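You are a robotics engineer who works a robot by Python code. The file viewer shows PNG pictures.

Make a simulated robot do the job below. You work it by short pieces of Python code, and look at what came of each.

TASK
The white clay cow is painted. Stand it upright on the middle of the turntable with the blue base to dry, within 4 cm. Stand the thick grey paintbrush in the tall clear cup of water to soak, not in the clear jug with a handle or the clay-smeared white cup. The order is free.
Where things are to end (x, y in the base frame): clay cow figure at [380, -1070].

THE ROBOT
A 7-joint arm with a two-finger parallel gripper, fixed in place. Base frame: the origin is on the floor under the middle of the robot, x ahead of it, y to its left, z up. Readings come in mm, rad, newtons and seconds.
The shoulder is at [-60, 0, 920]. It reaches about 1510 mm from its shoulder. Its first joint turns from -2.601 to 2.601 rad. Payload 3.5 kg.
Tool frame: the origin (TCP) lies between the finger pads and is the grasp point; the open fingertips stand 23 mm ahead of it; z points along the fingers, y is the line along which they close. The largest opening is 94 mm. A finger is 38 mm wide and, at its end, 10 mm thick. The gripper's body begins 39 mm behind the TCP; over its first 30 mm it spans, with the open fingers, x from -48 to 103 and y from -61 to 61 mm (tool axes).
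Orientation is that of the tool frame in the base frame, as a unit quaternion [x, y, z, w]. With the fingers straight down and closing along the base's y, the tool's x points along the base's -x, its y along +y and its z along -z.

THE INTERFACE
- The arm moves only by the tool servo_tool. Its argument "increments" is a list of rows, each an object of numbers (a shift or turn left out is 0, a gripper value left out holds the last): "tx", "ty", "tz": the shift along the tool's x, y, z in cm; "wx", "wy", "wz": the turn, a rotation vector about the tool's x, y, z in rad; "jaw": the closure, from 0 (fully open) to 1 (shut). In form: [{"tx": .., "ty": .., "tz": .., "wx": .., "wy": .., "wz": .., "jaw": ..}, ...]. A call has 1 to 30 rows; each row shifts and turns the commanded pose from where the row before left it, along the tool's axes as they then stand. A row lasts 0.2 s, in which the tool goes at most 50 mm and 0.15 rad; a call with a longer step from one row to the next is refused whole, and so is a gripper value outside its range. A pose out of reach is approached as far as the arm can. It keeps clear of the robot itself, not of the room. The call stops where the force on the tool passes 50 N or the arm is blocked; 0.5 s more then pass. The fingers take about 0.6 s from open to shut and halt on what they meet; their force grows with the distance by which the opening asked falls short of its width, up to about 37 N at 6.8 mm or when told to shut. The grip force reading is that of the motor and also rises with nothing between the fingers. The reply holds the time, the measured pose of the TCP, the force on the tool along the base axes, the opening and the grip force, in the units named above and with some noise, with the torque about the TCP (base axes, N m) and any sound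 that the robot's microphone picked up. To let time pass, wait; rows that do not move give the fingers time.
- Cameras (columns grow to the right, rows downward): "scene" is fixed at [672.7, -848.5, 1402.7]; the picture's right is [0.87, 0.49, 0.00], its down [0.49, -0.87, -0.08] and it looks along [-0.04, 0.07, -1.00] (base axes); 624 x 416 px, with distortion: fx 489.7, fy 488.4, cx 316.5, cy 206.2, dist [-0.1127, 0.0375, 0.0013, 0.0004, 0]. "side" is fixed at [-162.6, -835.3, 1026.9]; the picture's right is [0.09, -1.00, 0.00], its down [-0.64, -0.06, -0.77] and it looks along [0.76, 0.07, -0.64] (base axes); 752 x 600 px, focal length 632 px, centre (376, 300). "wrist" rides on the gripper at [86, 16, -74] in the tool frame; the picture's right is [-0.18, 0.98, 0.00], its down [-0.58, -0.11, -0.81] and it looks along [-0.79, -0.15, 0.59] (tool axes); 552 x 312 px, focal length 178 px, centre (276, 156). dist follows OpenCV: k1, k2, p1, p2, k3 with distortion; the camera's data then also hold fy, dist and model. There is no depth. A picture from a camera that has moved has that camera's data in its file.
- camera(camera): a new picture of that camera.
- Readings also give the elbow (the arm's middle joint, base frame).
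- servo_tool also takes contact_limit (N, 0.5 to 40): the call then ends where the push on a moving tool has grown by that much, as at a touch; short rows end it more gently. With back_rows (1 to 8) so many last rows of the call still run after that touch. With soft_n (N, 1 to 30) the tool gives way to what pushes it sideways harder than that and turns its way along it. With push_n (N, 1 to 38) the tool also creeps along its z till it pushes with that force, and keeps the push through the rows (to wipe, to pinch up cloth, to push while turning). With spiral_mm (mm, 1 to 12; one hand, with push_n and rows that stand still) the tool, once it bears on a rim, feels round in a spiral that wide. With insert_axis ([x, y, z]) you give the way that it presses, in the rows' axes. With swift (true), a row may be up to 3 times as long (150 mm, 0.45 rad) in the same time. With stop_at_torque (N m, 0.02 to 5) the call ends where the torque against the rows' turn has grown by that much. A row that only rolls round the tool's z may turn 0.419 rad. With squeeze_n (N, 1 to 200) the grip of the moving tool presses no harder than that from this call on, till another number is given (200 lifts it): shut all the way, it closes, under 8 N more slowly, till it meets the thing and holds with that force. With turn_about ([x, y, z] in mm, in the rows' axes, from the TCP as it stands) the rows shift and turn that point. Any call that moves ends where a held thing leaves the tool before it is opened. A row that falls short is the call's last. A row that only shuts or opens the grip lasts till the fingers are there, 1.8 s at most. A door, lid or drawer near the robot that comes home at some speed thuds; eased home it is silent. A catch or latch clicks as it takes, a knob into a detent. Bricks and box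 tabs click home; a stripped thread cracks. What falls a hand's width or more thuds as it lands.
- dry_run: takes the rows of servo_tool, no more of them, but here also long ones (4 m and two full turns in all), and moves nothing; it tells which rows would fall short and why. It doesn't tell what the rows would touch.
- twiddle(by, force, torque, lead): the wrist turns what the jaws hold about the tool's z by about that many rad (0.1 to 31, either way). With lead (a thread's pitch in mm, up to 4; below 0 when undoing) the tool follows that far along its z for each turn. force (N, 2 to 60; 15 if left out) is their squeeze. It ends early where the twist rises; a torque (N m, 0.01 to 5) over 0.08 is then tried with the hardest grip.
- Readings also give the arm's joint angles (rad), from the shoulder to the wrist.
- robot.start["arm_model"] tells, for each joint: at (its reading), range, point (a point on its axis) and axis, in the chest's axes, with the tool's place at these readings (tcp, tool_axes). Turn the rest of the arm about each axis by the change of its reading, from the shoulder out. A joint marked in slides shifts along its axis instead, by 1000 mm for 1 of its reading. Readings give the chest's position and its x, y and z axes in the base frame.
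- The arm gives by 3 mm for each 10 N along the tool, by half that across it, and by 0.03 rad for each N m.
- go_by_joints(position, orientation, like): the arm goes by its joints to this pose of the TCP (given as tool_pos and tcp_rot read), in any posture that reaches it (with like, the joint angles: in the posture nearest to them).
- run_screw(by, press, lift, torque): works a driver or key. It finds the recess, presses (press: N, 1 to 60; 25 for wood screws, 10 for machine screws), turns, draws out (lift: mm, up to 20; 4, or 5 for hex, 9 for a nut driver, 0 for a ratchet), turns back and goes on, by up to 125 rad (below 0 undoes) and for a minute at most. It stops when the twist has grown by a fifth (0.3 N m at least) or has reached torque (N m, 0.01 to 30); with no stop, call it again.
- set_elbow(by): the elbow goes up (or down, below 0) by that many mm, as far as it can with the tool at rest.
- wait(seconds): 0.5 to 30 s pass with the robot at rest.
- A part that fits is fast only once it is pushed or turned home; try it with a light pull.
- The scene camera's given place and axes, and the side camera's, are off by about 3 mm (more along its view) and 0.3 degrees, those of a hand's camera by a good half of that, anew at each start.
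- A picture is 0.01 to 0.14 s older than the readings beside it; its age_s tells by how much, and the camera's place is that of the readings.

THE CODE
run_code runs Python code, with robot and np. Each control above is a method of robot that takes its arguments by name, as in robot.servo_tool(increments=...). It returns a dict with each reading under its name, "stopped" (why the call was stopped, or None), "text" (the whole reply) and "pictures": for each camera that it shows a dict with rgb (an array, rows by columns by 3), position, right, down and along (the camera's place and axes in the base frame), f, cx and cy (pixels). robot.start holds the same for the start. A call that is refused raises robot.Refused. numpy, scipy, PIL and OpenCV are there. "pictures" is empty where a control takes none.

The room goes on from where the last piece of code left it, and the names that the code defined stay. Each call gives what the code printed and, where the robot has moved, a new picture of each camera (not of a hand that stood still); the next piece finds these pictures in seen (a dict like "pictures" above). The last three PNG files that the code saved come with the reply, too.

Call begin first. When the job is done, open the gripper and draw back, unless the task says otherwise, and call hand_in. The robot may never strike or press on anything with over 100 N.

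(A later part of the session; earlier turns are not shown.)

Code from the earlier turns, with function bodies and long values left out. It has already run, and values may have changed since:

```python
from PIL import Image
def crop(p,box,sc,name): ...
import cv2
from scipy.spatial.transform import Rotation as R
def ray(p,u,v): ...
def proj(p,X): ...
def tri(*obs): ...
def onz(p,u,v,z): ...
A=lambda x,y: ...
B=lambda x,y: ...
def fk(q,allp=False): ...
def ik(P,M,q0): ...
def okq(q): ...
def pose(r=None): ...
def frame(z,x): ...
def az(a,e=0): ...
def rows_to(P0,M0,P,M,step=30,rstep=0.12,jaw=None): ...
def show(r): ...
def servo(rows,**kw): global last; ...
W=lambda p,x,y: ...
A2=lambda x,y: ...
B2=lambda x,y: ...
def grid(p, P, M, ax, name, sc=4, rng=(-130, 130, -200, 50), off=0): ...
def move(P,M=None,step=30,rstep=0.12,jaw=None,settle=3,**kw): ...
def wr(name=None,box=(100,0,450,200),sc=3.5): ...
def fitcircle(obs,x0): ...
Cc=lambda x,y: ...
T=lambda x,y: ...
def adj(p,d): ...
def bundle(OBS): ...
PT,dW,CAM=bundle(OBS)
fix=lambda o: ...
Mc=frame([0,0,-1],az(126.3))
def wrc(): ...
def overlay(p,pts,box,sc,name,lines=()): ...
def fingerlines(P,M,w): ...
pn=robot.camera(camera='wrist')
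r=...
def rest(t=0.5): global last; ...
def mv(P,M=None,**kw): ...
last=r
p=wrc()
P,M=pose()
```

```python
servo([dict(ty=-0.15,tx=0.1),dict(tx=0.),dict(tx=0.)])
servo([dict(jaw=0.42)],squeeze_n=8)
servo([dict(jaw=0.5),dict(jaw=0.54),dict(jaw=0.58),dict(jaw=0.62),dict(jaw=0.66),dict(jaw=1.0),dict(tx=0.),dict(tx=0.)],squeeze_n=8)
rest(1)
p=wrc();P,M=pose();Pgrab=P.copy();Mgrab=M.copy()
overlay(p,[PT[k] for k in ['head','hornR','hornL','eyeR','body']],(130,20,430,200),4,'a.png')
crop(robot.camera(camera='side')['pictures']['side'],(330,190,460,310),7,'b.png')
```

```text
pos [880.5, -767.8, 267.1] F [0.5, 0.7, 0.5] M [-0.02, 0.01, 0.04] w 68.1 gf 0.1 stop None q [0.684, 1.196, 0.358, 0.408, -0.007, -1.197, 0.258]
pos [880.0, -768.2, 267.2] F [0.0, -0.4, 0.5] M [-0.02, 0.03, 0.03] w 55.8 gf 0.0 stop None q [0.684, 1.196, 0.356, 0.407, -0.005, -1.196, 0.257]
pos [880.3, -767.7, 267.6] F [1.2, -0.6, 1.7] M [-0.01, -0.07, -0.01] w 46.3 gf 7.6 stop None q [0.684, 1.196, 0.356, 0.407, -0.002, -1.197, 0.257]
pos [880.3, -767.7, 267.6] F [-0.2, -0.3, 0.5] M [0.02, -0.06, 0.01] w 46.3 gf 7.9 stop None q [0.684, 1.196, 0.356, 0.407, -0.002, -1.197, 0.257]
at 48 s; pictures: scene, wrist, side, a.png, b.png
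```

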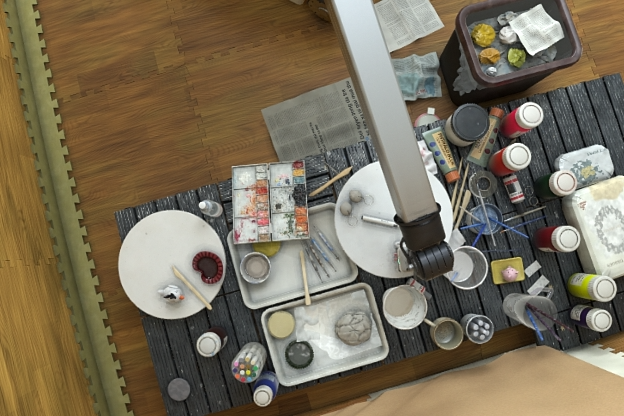

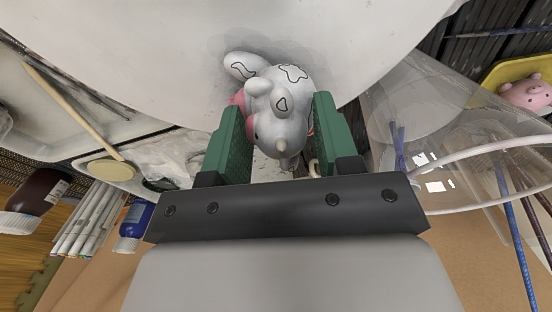

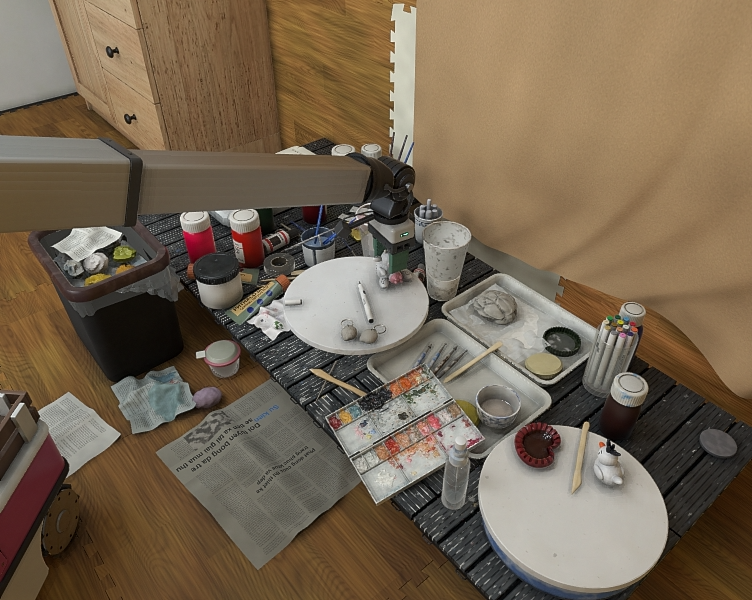

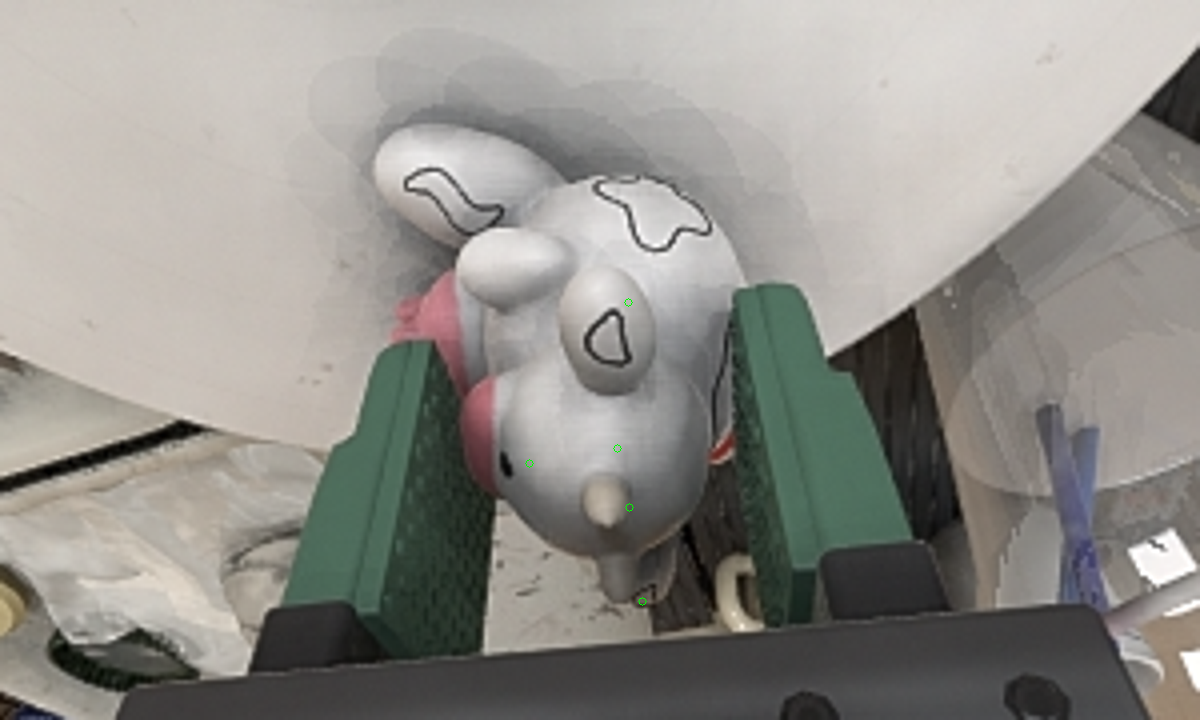

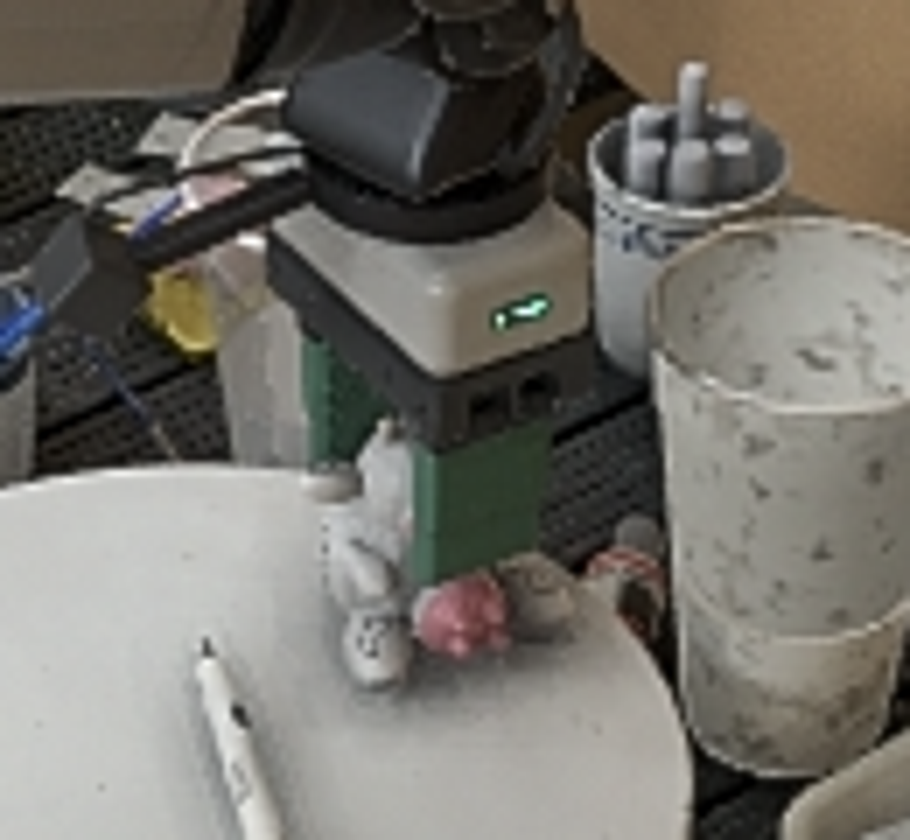

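```python
servo([dict(tz=-0.15)]*10+[dict(tx=0.)]*2)
rest(1)
p=wrc();P,M=pose()
overlay(p,[],(130,20,430,200),4,'a.png')
crop(robot.camera(camera='side')['pictures']['side'],(330,190,460,310),7,'b.png')
```

```text
pos [879.8, -767.7, 283.5] F [-0.1, 0.4, 1.6] M [-0.01, 0.08, 0.05] w 36.2 gf 2.9 stop None q [0.682, 1.206, 0.354, 0.403, -0.009, -1.206, 0.258]
pos [879.4, -766.4, 284.3] F [0.5, -1.4, 4.6] M [-0.04, 0.02, 0.0] w 32.8 gf 5.5 stop None q [0.682, 1.208, 0.354, 0.403, -0.009, -1.206, 0.26]
at 53 s; pictures: scene, wrist, side, a.png, b.png
```

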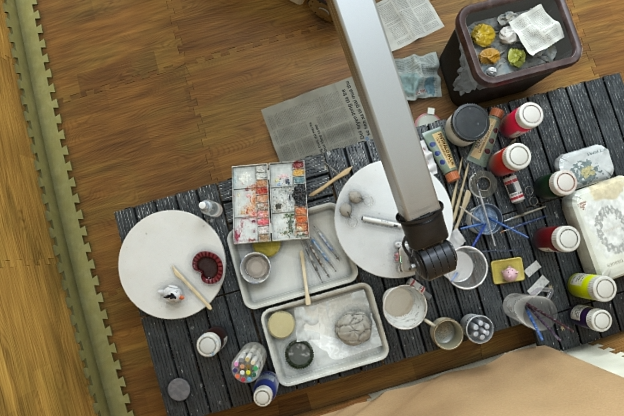

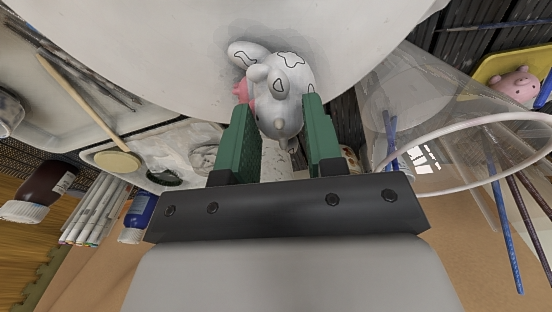

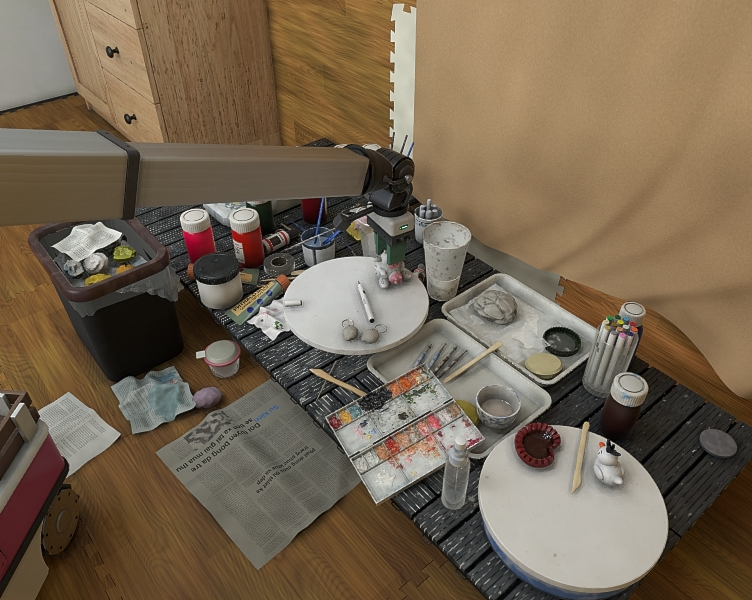

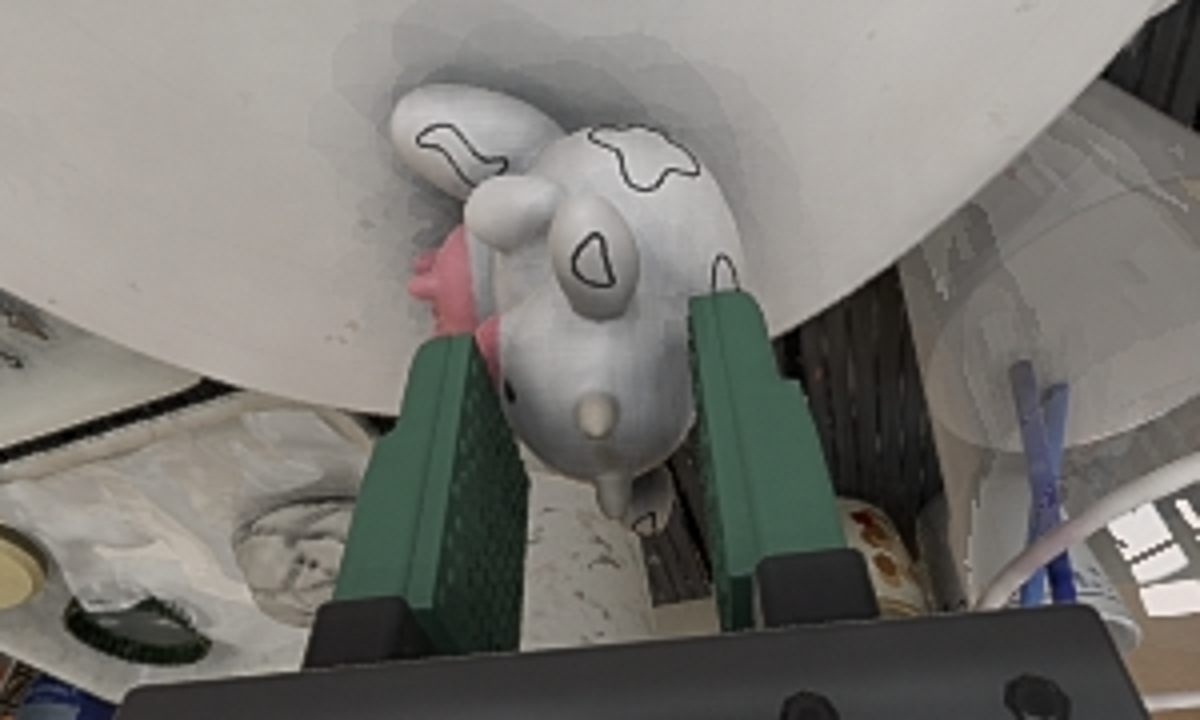

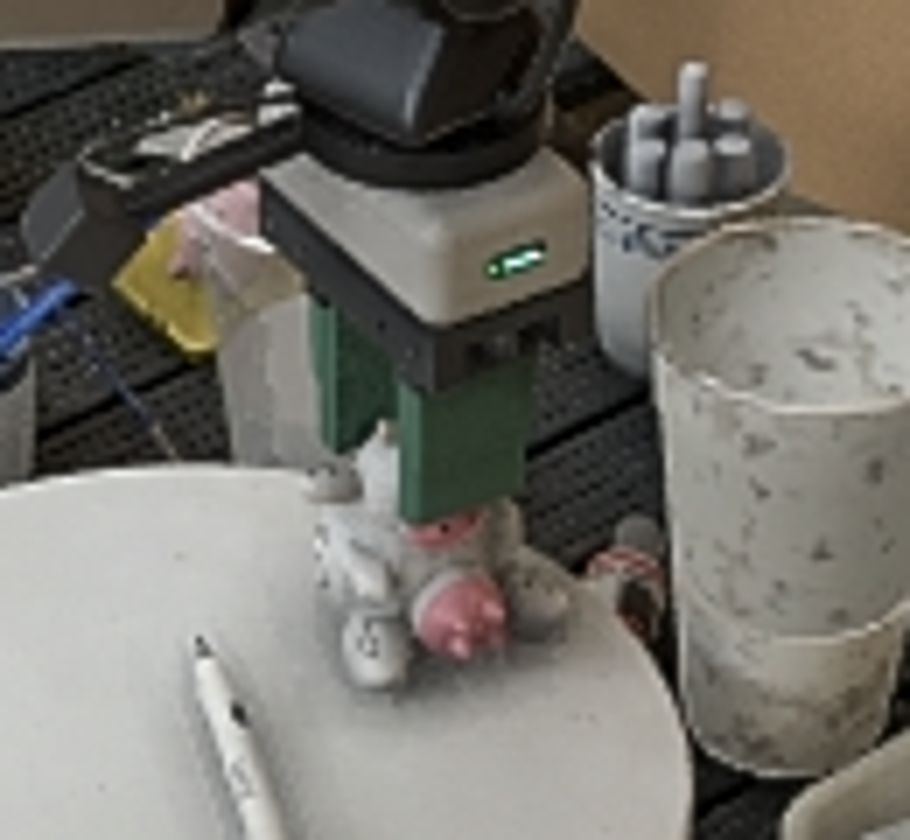

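```python
servo([dict(jaw=0.55),dict(jaw=0.45),dict(jaw=0.36),dict(tx=0.),dict(tx=0.)])
rest(0.5)
yb=az(36.3);tl=np.radians(12)
Mt=frame(np.array([0,0,-np.cos(tl)])+np.sin(tl)*yb,az(126.3))
G=np.array([878.3,-767.3,259.0])
mv(G-24*Mt[:,2],Mt,step=6,rstep=0.05)
p=wrc();P,M=pose();g1=p
overlay(p,[G,PT['hornR'],PT['hornL'],PT['eyeR']],(130,20,430,200),4,'a.png',fingerlines(P,M,last['grip_width']))
crop(robot.camera(camera='side')['pictures']['side'],(330,190,460,310),7,'b.png')
```

```text
pos [879.5, -766.2, 284.1] F [-0.4, -0.2, 0.2] M [0.03, 0.02, 0.02] w 59.7 gf 0.2 stop None q [0.682, 1.208, 0.354, 0.403, -0.007, -1.21, 0.26]
pos [879.5, -766.2, 284.2] F [0.4, 0.2, -0.9] M [0.03, 0.0, 0.03] w 59.7 gf 0.0 stop None q [0.682, 1.208, 0.354, 0.403, -0.007, -1.21, 0.26]
pos [875.9, -769.7, 281.6] F [-0.5, 0.5, -0.4] M [0.01, -0.01, 0.0] w 59.7 gf 0.0 stop None q [0.717, 1.199, 0.351, 0.4, 0.22, -1.155, 0.133]
pos [876.0, -769.5, 281.5] F [0.5, -0.6, -0.6] M [0.0, 0.0, 0.02] w 59.7 gf 0.1 stop None q [0.717, 1.199, 0.351, 0.4, 0.22, -1.155, 0.133]
at 59 s; pictures: scene, wrist, side, a.png, b.png
```

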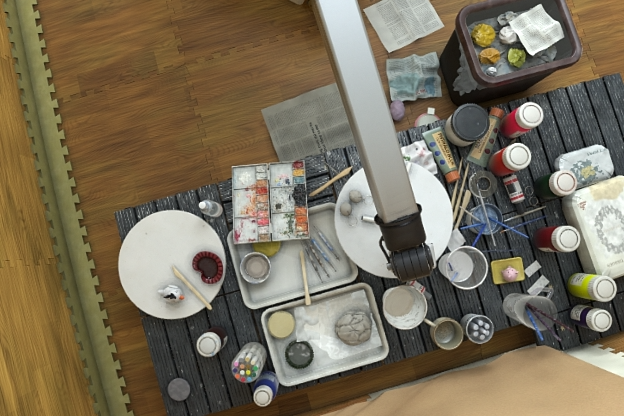

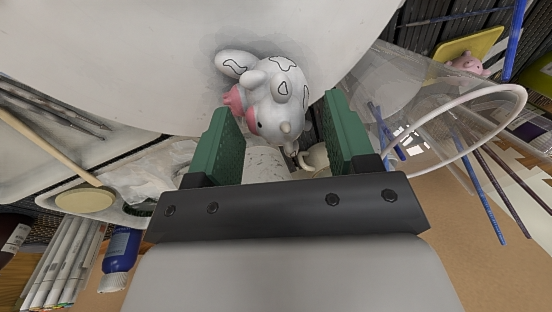

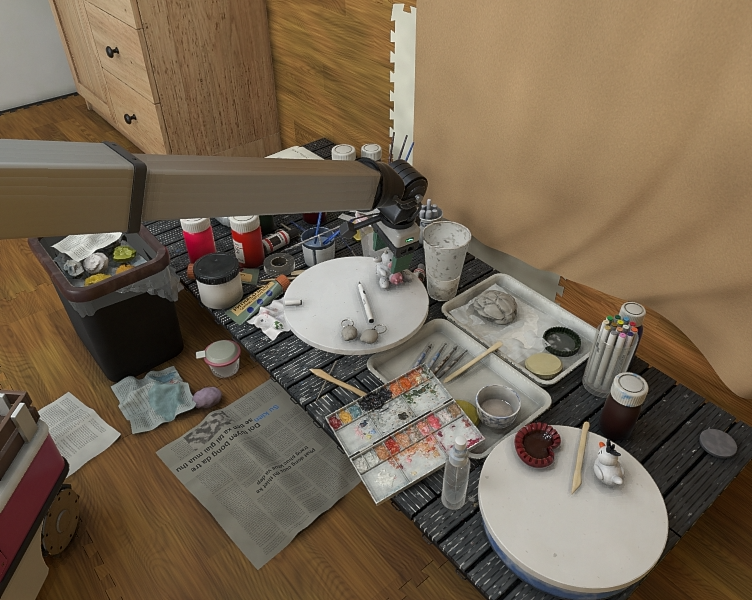

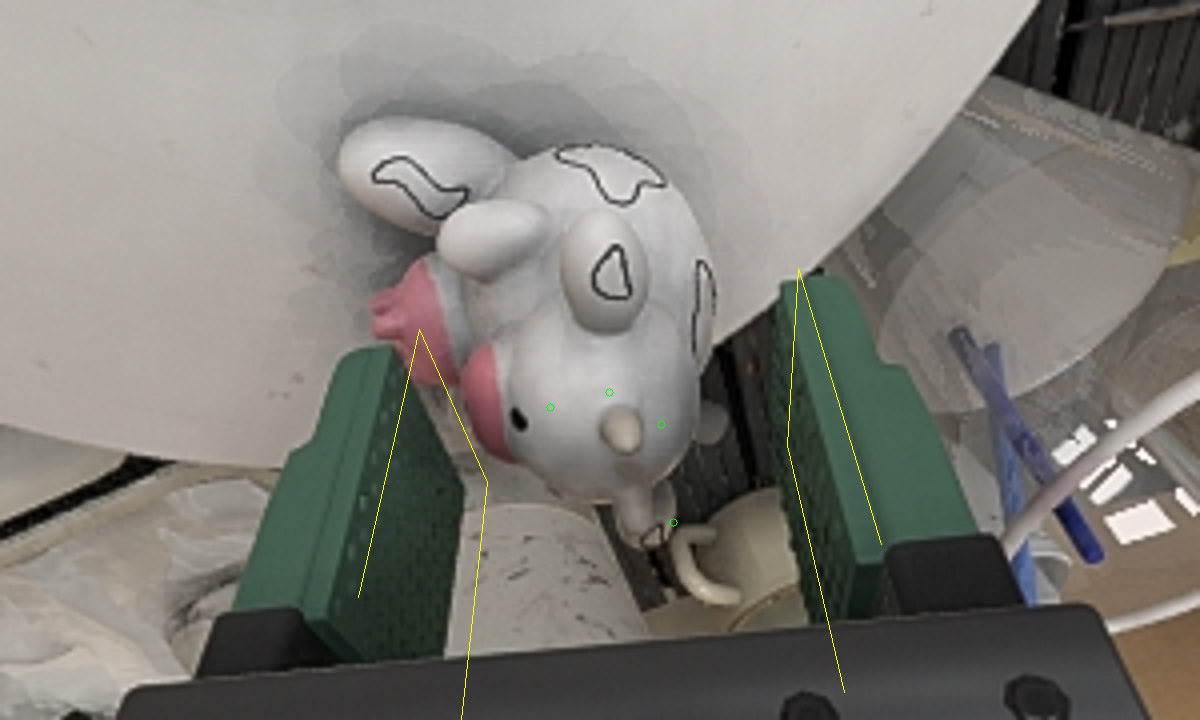

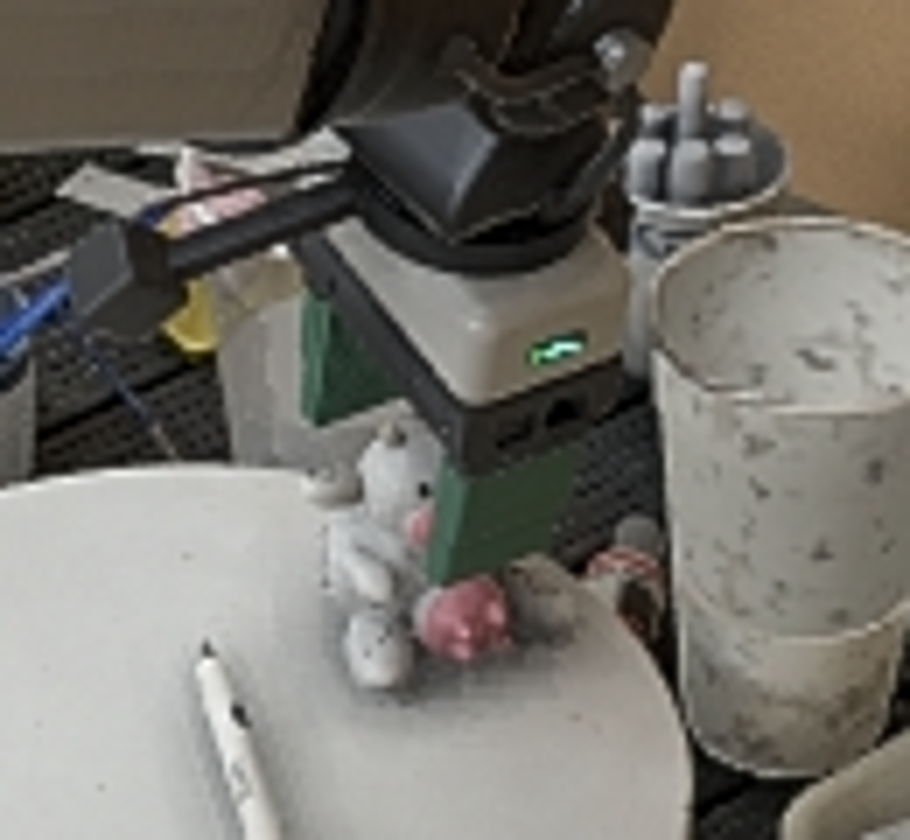

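```python
MOUNT=np.array([[-0.183,-0.582,-0.792],[0.983,-0.108,-0.148],[0.0,-0.806,0.592]])
MOUNT=R.from_matrix(MOUNT).as_matrix()
def wrc():
    p=dict(robot.camera(camera='wrist')['pictures']['wrist']);P,M=pose()
    p['position']=P+M@np.array([86.,13.8,-73.7]);p['right'],p['down'],p['along']=(M@MOUNT).T;return p
servo([dict(ty=-0.2),dict(ty=-0.2),dict(tz=0.45),dict(tz=0.45),dict(tz=0.4),dict(tx=0.)],contact_limit=4)
rest()
p=wrc();P,M=pose()
overlay(p,[],(130,20,430,200),4,'c.png',fingerlines(P,M,last['grip_width']))
servo([dict(jaw=0.48),dict(jaw=0.52),dict(jaw=0.56),dict(jaw=0.59),dict(jaw=0.62),dict(jaw=0.66),dict(jaw=1.0),dict(tx=0.),dict(tx=0.)],squeeze_n=14)
rest(1)
p=wrc();P,M=pose();Pgrab=P.copy();Mgrab=M.copy()
overlay(p,[],(130,20,430,200),4,'a.png')
crop(robot.camera(camera='side')['pictures']['side'],(330,190,460,310),7,'b.png')
```

```text
pos [872.9, -770.3, 266.8] F [0.2, 0.5, 0.1] M [-0.01, -0.02, -0.01] w 59.7 gf 0.1 stop None q [0.717, 1.189, 0.353, 0.401, 0.22, -1.147, 0.129]
pos [872.9, -770.4, 267.0] F [0.0, 0.3, 0.5] M [0.01, -0.01, 0.03] w 59.7 gf 0.1 stop None q [0.717, 1.189, 0.353, 0.401, 0.22, -1.147, 0.129]
pos [874.3, -769.9, 267.6] F [0.4, 0.7, 1.6] M [0.04, -0.02, 0.02] w 40.8 gf 10.9 stop None q [0.719, 1.19, 0.353, 0.401, 0.227, -1.148, 0.126]
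pos [874.4, -769.6, 267.5] F [0.3, -0.6, 2.4] M [-0.01, -0.1, 0.01] w 40.8 gf 11.0 stop None q [0.719, 1.19, 0.353, 0.401, 0.229, -1.148, 0.127]
at 65 s; pictures: scene, wrist, side, c.png, a.png, b.png
```

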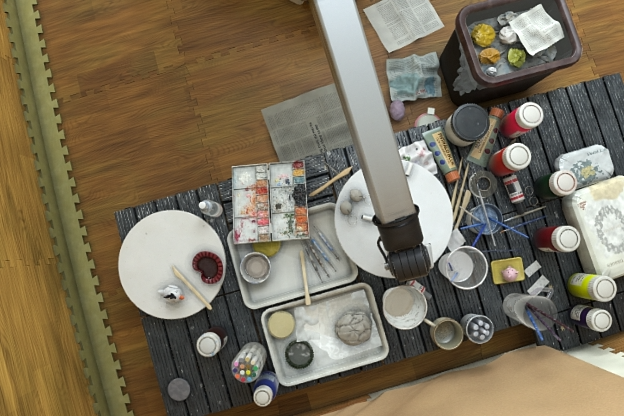

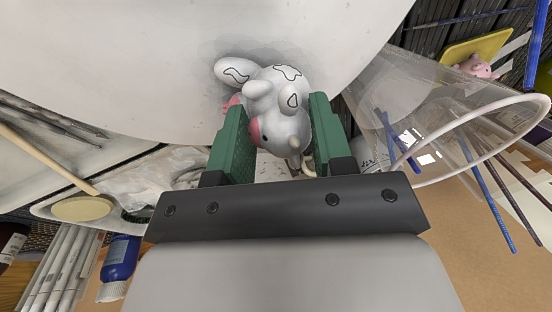

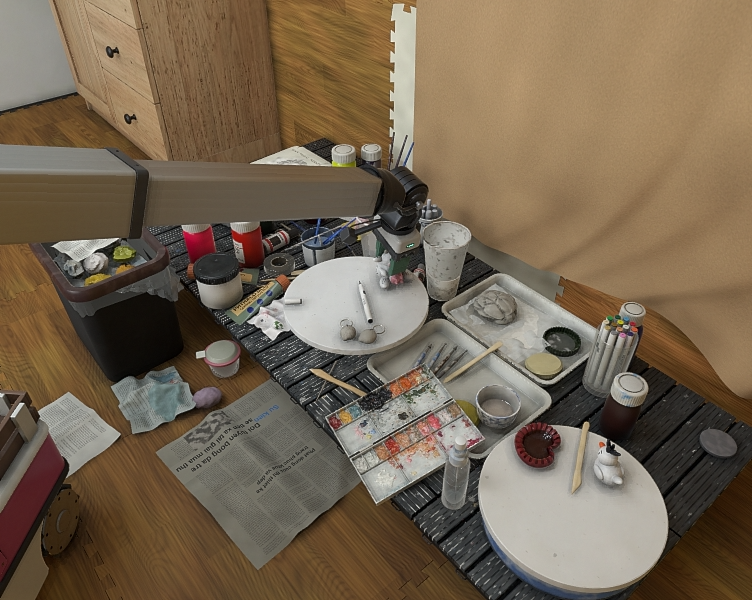

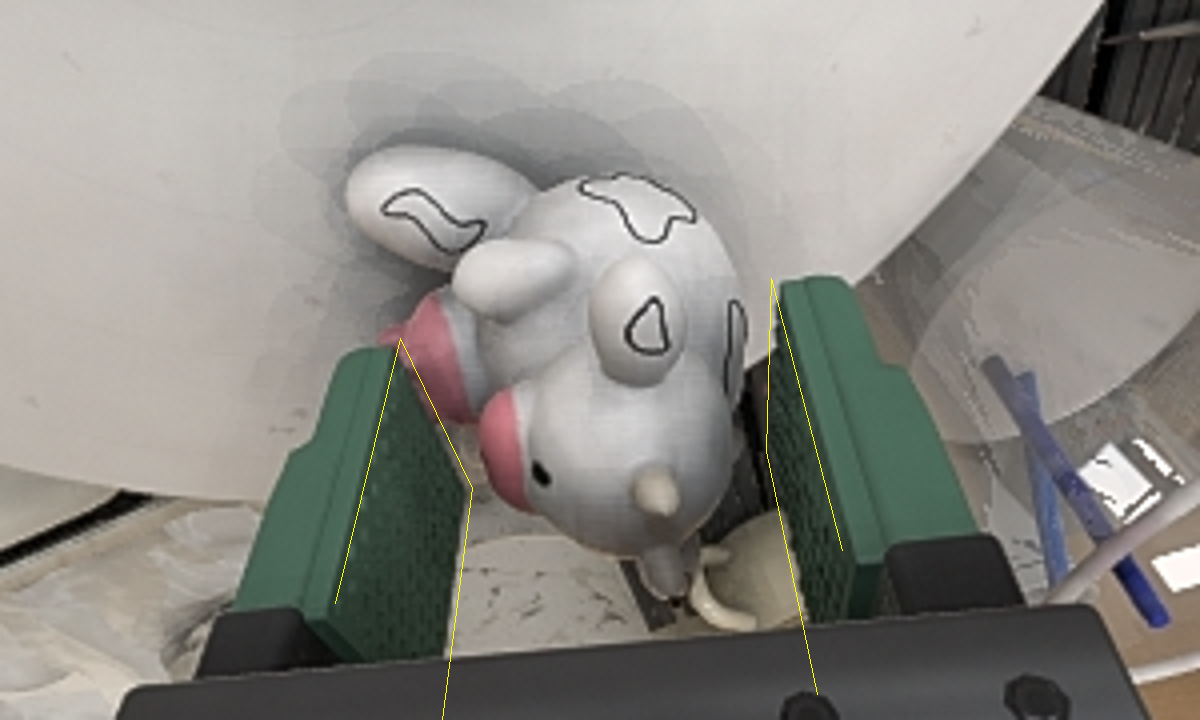

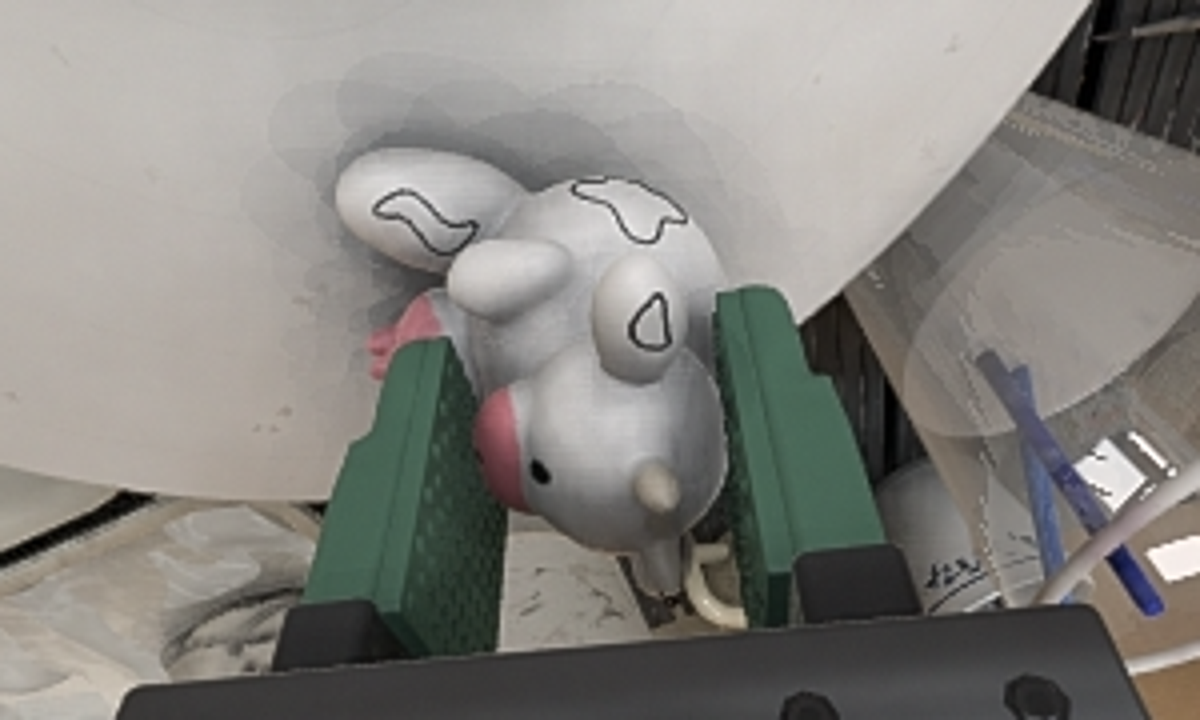

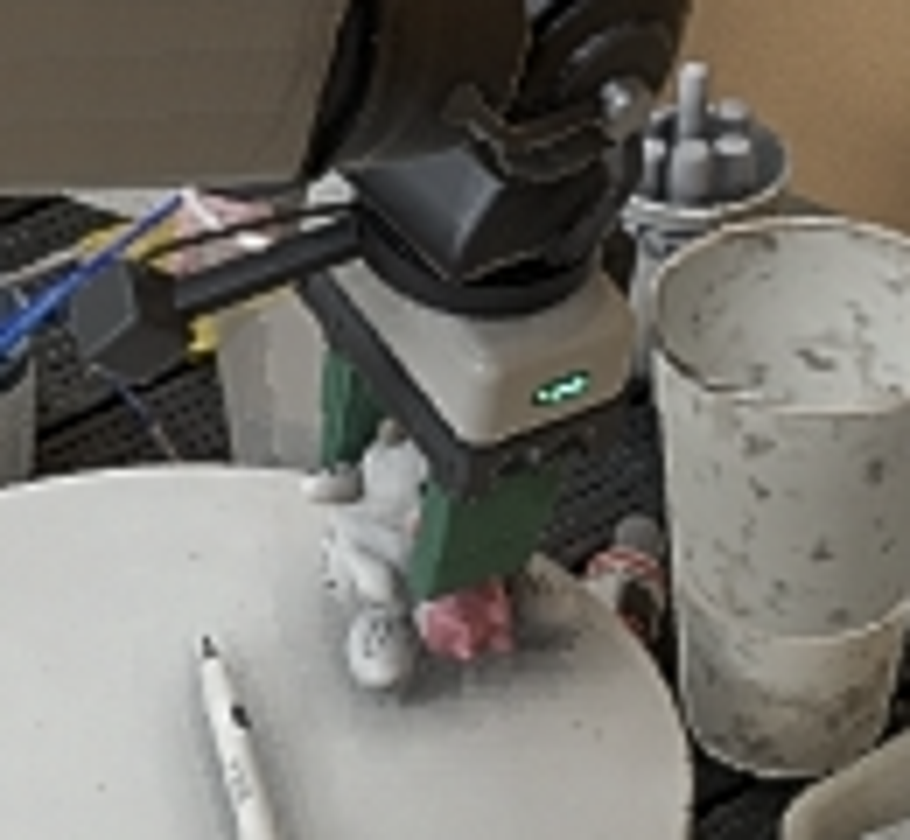

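```python
def shift(d,n=1,hold=0,**kw):
    P,M=pose();v=M.T@np.array(d,float)/10/n
    return servo([dict(tx=float(v[0]),ty=float(v[1]),tz=float(v[2]))]*n+[dict(tx=0.)]*hold,**kw)
for i in range(4):
    shift([0,0,1.5],1,3);rest(0.7)
p=wrc();overlay(p,[],(130,20,430,200),4,'a.png')
crop(robot.camera(camera='side')['pictures']['side'],(330,190,460,310),7,'b.png')
```

```text
pos [874.5, -772.1, 270.0] F [-0.8, 0.5, -0.8] M [0.02, 0.01, -0.02] w 40.8 gf 10.9 stop None q [0.717, 1.19, 0.353, 0.403, 0.222, -1.155, 0.131]
pos [873.5, -770.5, 267.9] F [0.5, 0.9, -0.9] M [0.03, -0.01, -0.01] w 40.8 gf 11.7 stop None q [0.717, 1.19, 0.353, 0.401, 0.22, -1.147, 0.131]
pos [873.4, -770.1, 270.3] F [0.8, 0.4, -1.6] M [0.01, 0.03, -0.04] w 40.8 gf 10.9 stop None q [0.717, 1.19, 0.353, 0.401, 0.22, -1.148, 0.131]
pos [873.4, -770.1, 270.4] F [-0.4, 0.3, -1.7] M [0.02, -0.02, 0.02] w 40.8 gf 11.4 stop None q [0.717, 1.19, 0.353, 0.401, 0.22, -1.148, 0.131]
pos [874.0, -770.6, 271.7] F [-0.2, -0.7, -1.7] M [0.03, 0.02, 0.0] w 40.8 gf 11.0 stop None q [0.717, 1.192, 0.353, 0.401, 0.22, -1.148, 0.131]
pos [874.0, -770.6, 271.7] F [-0.1, -0.4, -2.3] M [0.02, 0.02, 0.02] w 40.8 gf 11.3 stop None q [0.717, 1.192, 0.353, 0.401, 0.22, -1.148, 0.131]
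pos [873.5, -770.4, 271.6] F [1.0, 0.4, -1.2] M [-0.04, 0.0, -0.01] w 40.8 gf 10.8 stop None q [0.717, 1.192, 0.351, 0.4, 0.22, -1.15, 0.131]
pos [873.5, -770.4, 271.7] F [0.6, -0.7, -2.1] M [-0.01, 0.03, -0.02] w 40.8 gf 11.3 stop None q [0.717, 1.192, 0.351, 0.4, 0.22, -1.15, 0.131]
at 72 s; pictures: scene, wrist, side, a.png, b.png
```

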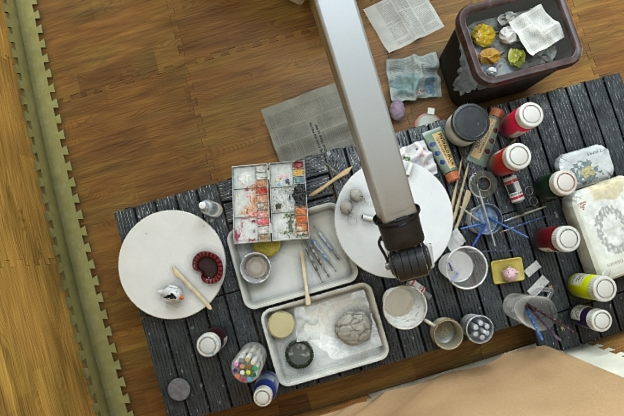

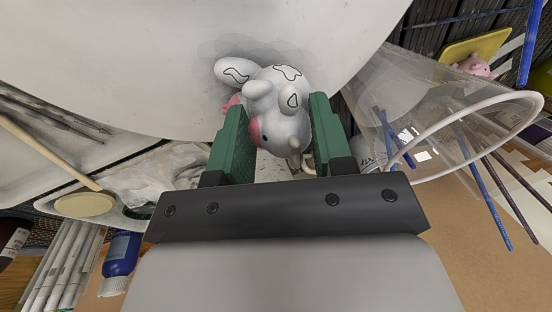

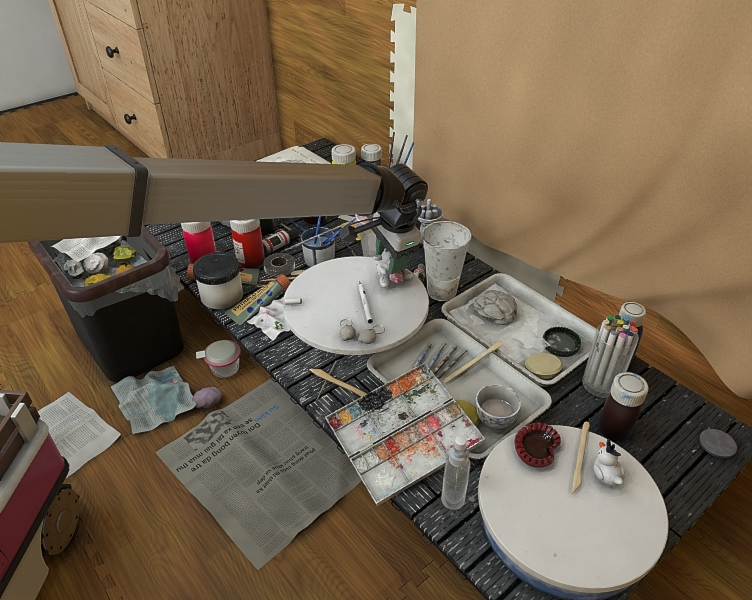

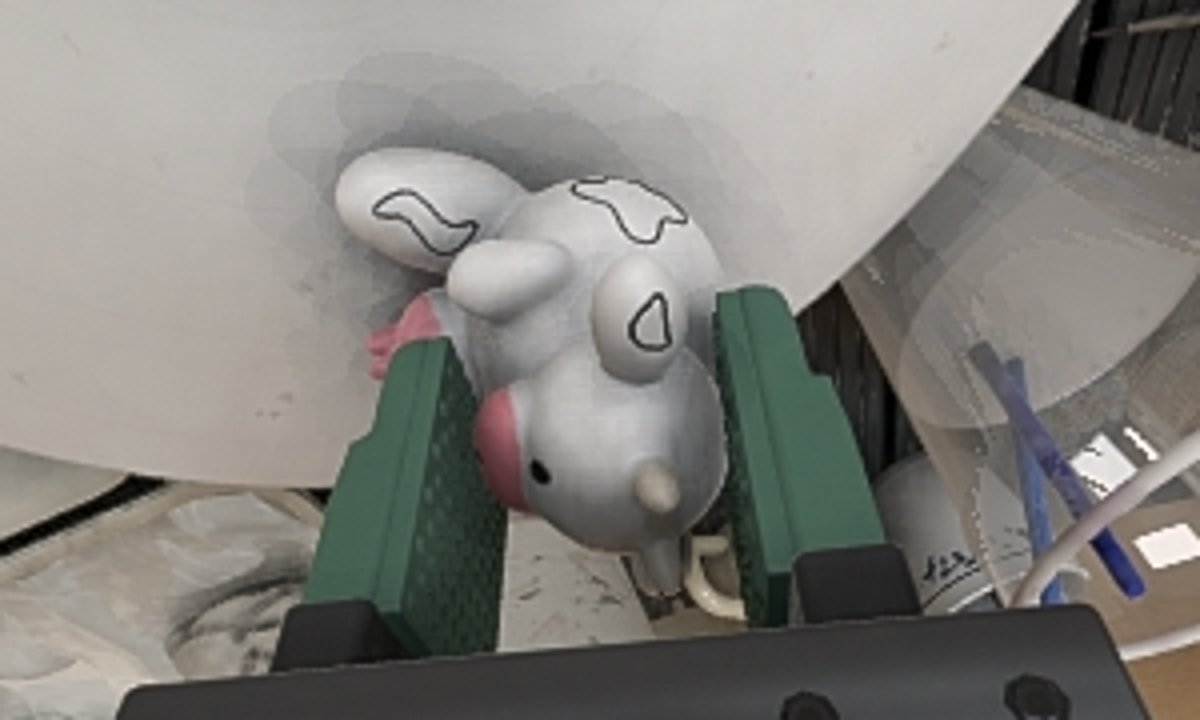

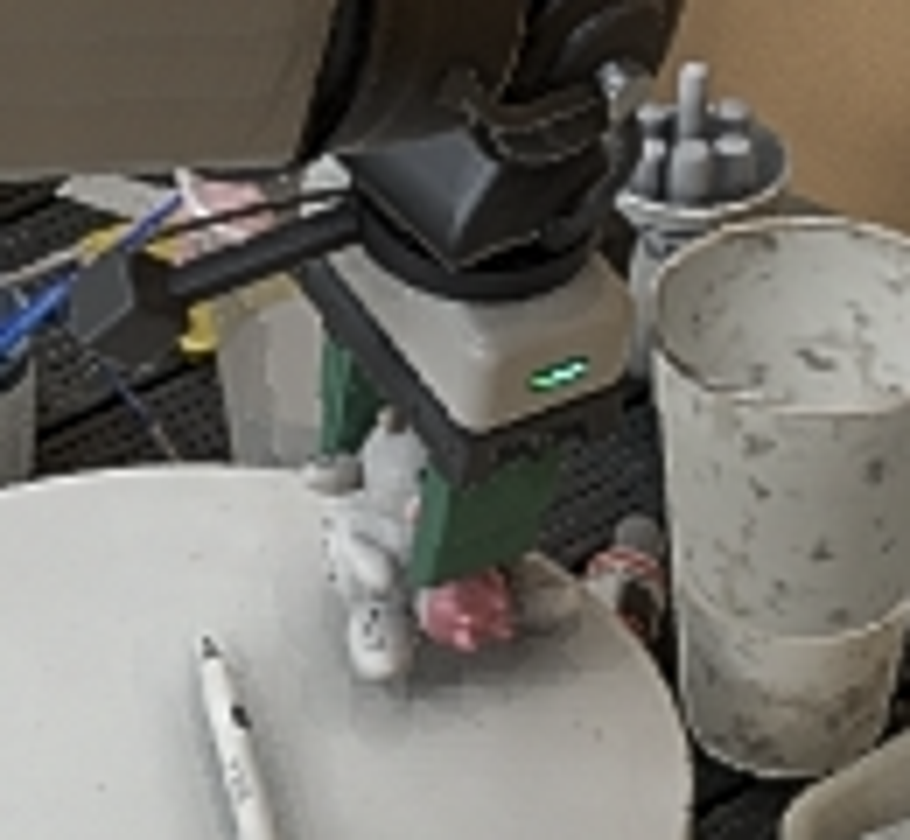

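```python
pa=wrc()
servo([dict(jaw=1.0)]*3,squeeze_n=18)
rest(3)
shift([0,0,10],4,2);rest(2)
p=wrc();overlay(p,[],(130,20,430,200),4,'a.png')
def cowshift(a,b):
    g=lambda p:cv2.cvtColor(p['rgb'],cv2.COLOR_RGB2GRAY).astype('f')
    t=g(a)[66:112,250:302];res=cv2.matchTemplate(g(b)[50:128,234:318],t,cv2.TM_CCOEFF_NORMED);_,m,_,l=cv2.minMaxLoc(res);return round(m,3),(l[0]-16,l[1]-16)
print(cowshift(pa,p))
```

```text
pos [874.9, -770.0, 273.3] F [-1.0, 1.0, -1.9] M [-0.03, 0.01, 0.0] w 40.8 gf 17.9 stop None q [0.717, 1.192, 0.353, 0.401, 0.22, -1.15, 0.131]
pos [874.9, -770.0, 273.3] F [-0.4, 0.7, -1.5] M [-0.02, 0.03, 0.0] w 40.8 gf 18.0 stop None q [0.717, 1.192, 0.353, 0.401, 0.22, -1.15, 0.131]
pos [874.7, -772.0, 282.7] F [-0.6, -0.3, -1.4] M [-0.02, -0.03, 0.0] w 40.8 gf 18.0 stop None q [0.719, 1.201, 0.351, 0.4, 0.22, -1.159, 0.133]
pos [874.7, -772.0, 282.7] F [-0.8, -0.2, -2.2] M [0.02, 0.03, -0.03] w 40.8 gf 17.6 stop None q [0.719, 1.201, 0.351, 0.4, 0.22, -1.159, 0.133]
(0.992, (0, 0))
at 79 s; pictures: scene, wrist, side, a.png
```

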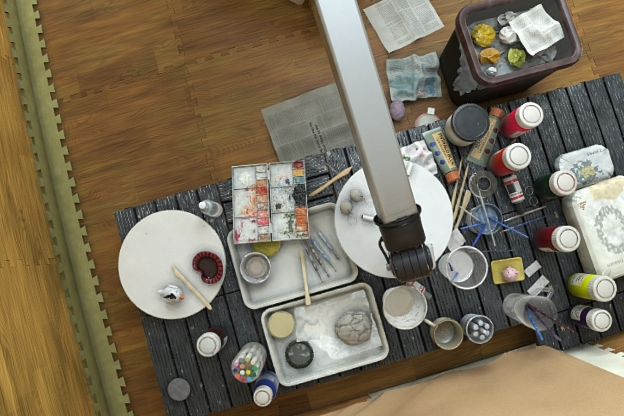

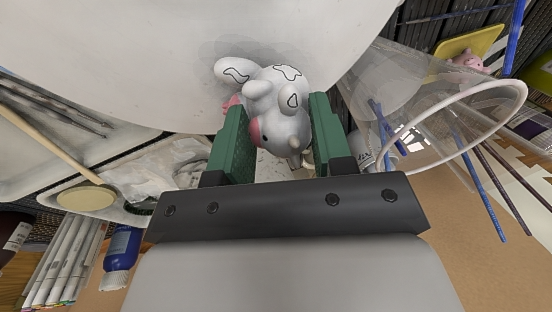

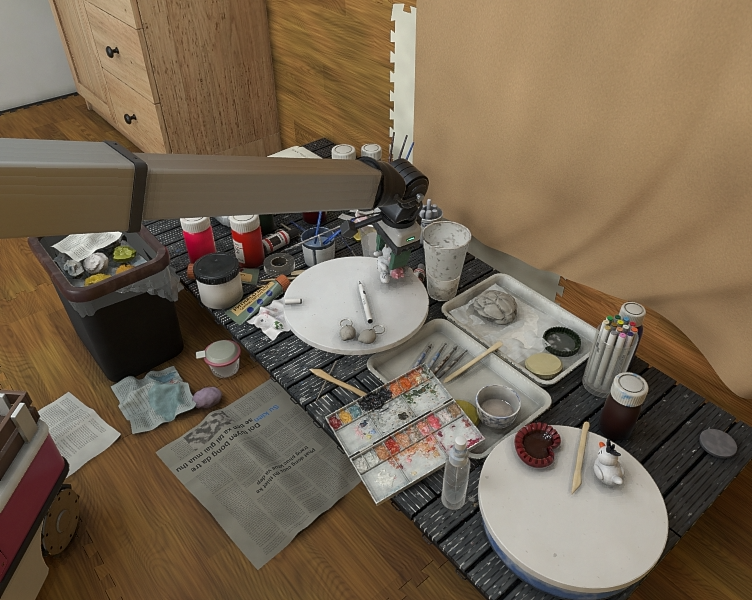

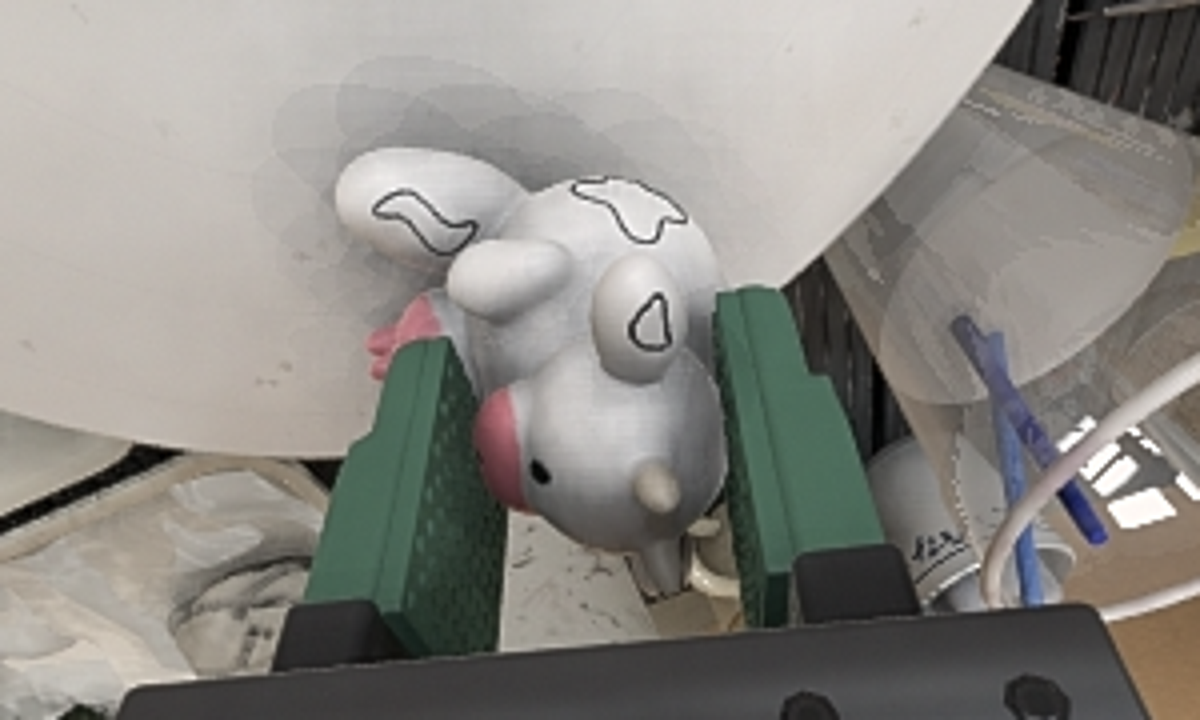

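```python
Rz=lambda d:R.from_euler('z',d,degrees=True).as_matrix()
Mp=Rz(-53)@Mgrab
move([868,-772,305],Mgrab,step=6,settle=0)
move([840,-785,345],Mgrab,step=10,settle=0)
print(cowshift(pa,wrc()))
move([620,-925,345],Rz(-25)@Mgrab,step=15,settle=0)
print(cowshift(pa,wrc()))
mv([360,-1066,340],Mp,step=15)
mv([360,-1066,295],Mp,step=8)
p=wrc();print(cowshift(pa,p));P,M=pose()
overlay(p,[PT['wtip'],[380,-1070,208]],(130,0,430,180),4,'a.png')
crop(robot.camera(camera='side')['pictures']['side'],(470,380,690,600),4.5,'b.png')
```

```text
pos [865.7, -772.7, 305.4] F [0.6, 0.8, -2.2] M [-0.02, 0.02, -0.03] w 40.8 gf 17.3 stop None q [0.724, 1.215, 0.344, 0.393, 0.229, -1.173, 0.126]
pos [840.9, -781.1, 343.3] F [0.1, -0.5, -1.5] M [-0.02, 0.02, 0.02] w 40.8 gf 17.3 stop None q [0.745, 1.241, 0.332, 0.38, 0.227, -1.203, 0.112]
(0.962, (0, 0))
pos [621.6, -926.5, 347.7] F [0.3, 0.1, -2.3] M [0.0, 0.02, 0.03] w 40.8 gf 17.8 stop None q [0.965, 1.23, 0.309, 0.354, 0.206, -1.147, 0.337]
(0.956, (0, 0))
pos [358.1, -1065.1, 342.5] F [-0.2, 0.3, -0.7] M [-0.06, 0.03, -0.02] w 40.8 gf 17.5 stop None q [1.222, 1.222, 0.305, 0.347, 0.187, -1.1, 0.564]
pos [358.1, -1064.8, 342.4] F [-1.6, -0.1, -1.6] M [0.0, -0.02, 0.0] w 40.8 gf 17.6 stop None q [1.22, 1.222, 0.305, 0.347, 0.185, -1.1, 0.565]
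pos [361.4, -1066.6, 294.1] F [0.1, -0.3, -2.6] M [-0.01, 0.0, 0.03] w 40.8 gf 18.2 stop None q [1.22, 1.185, 0.316, 0.356, 0.192, -1.054, 0.564]
pos [361.3, -1066.7, 294.5] F [0.8, 0.3, -1.4] M [0.01, 0.01, -0.01] w 40.8 gf 17.7 stop None q [1.22, 1.185, 0.316, 0.356, 0.19, -1.054, 0.564]
(0.824, (0, 0))
at 92 s; pictures: scene, wrist, side, a.png, b.png
```

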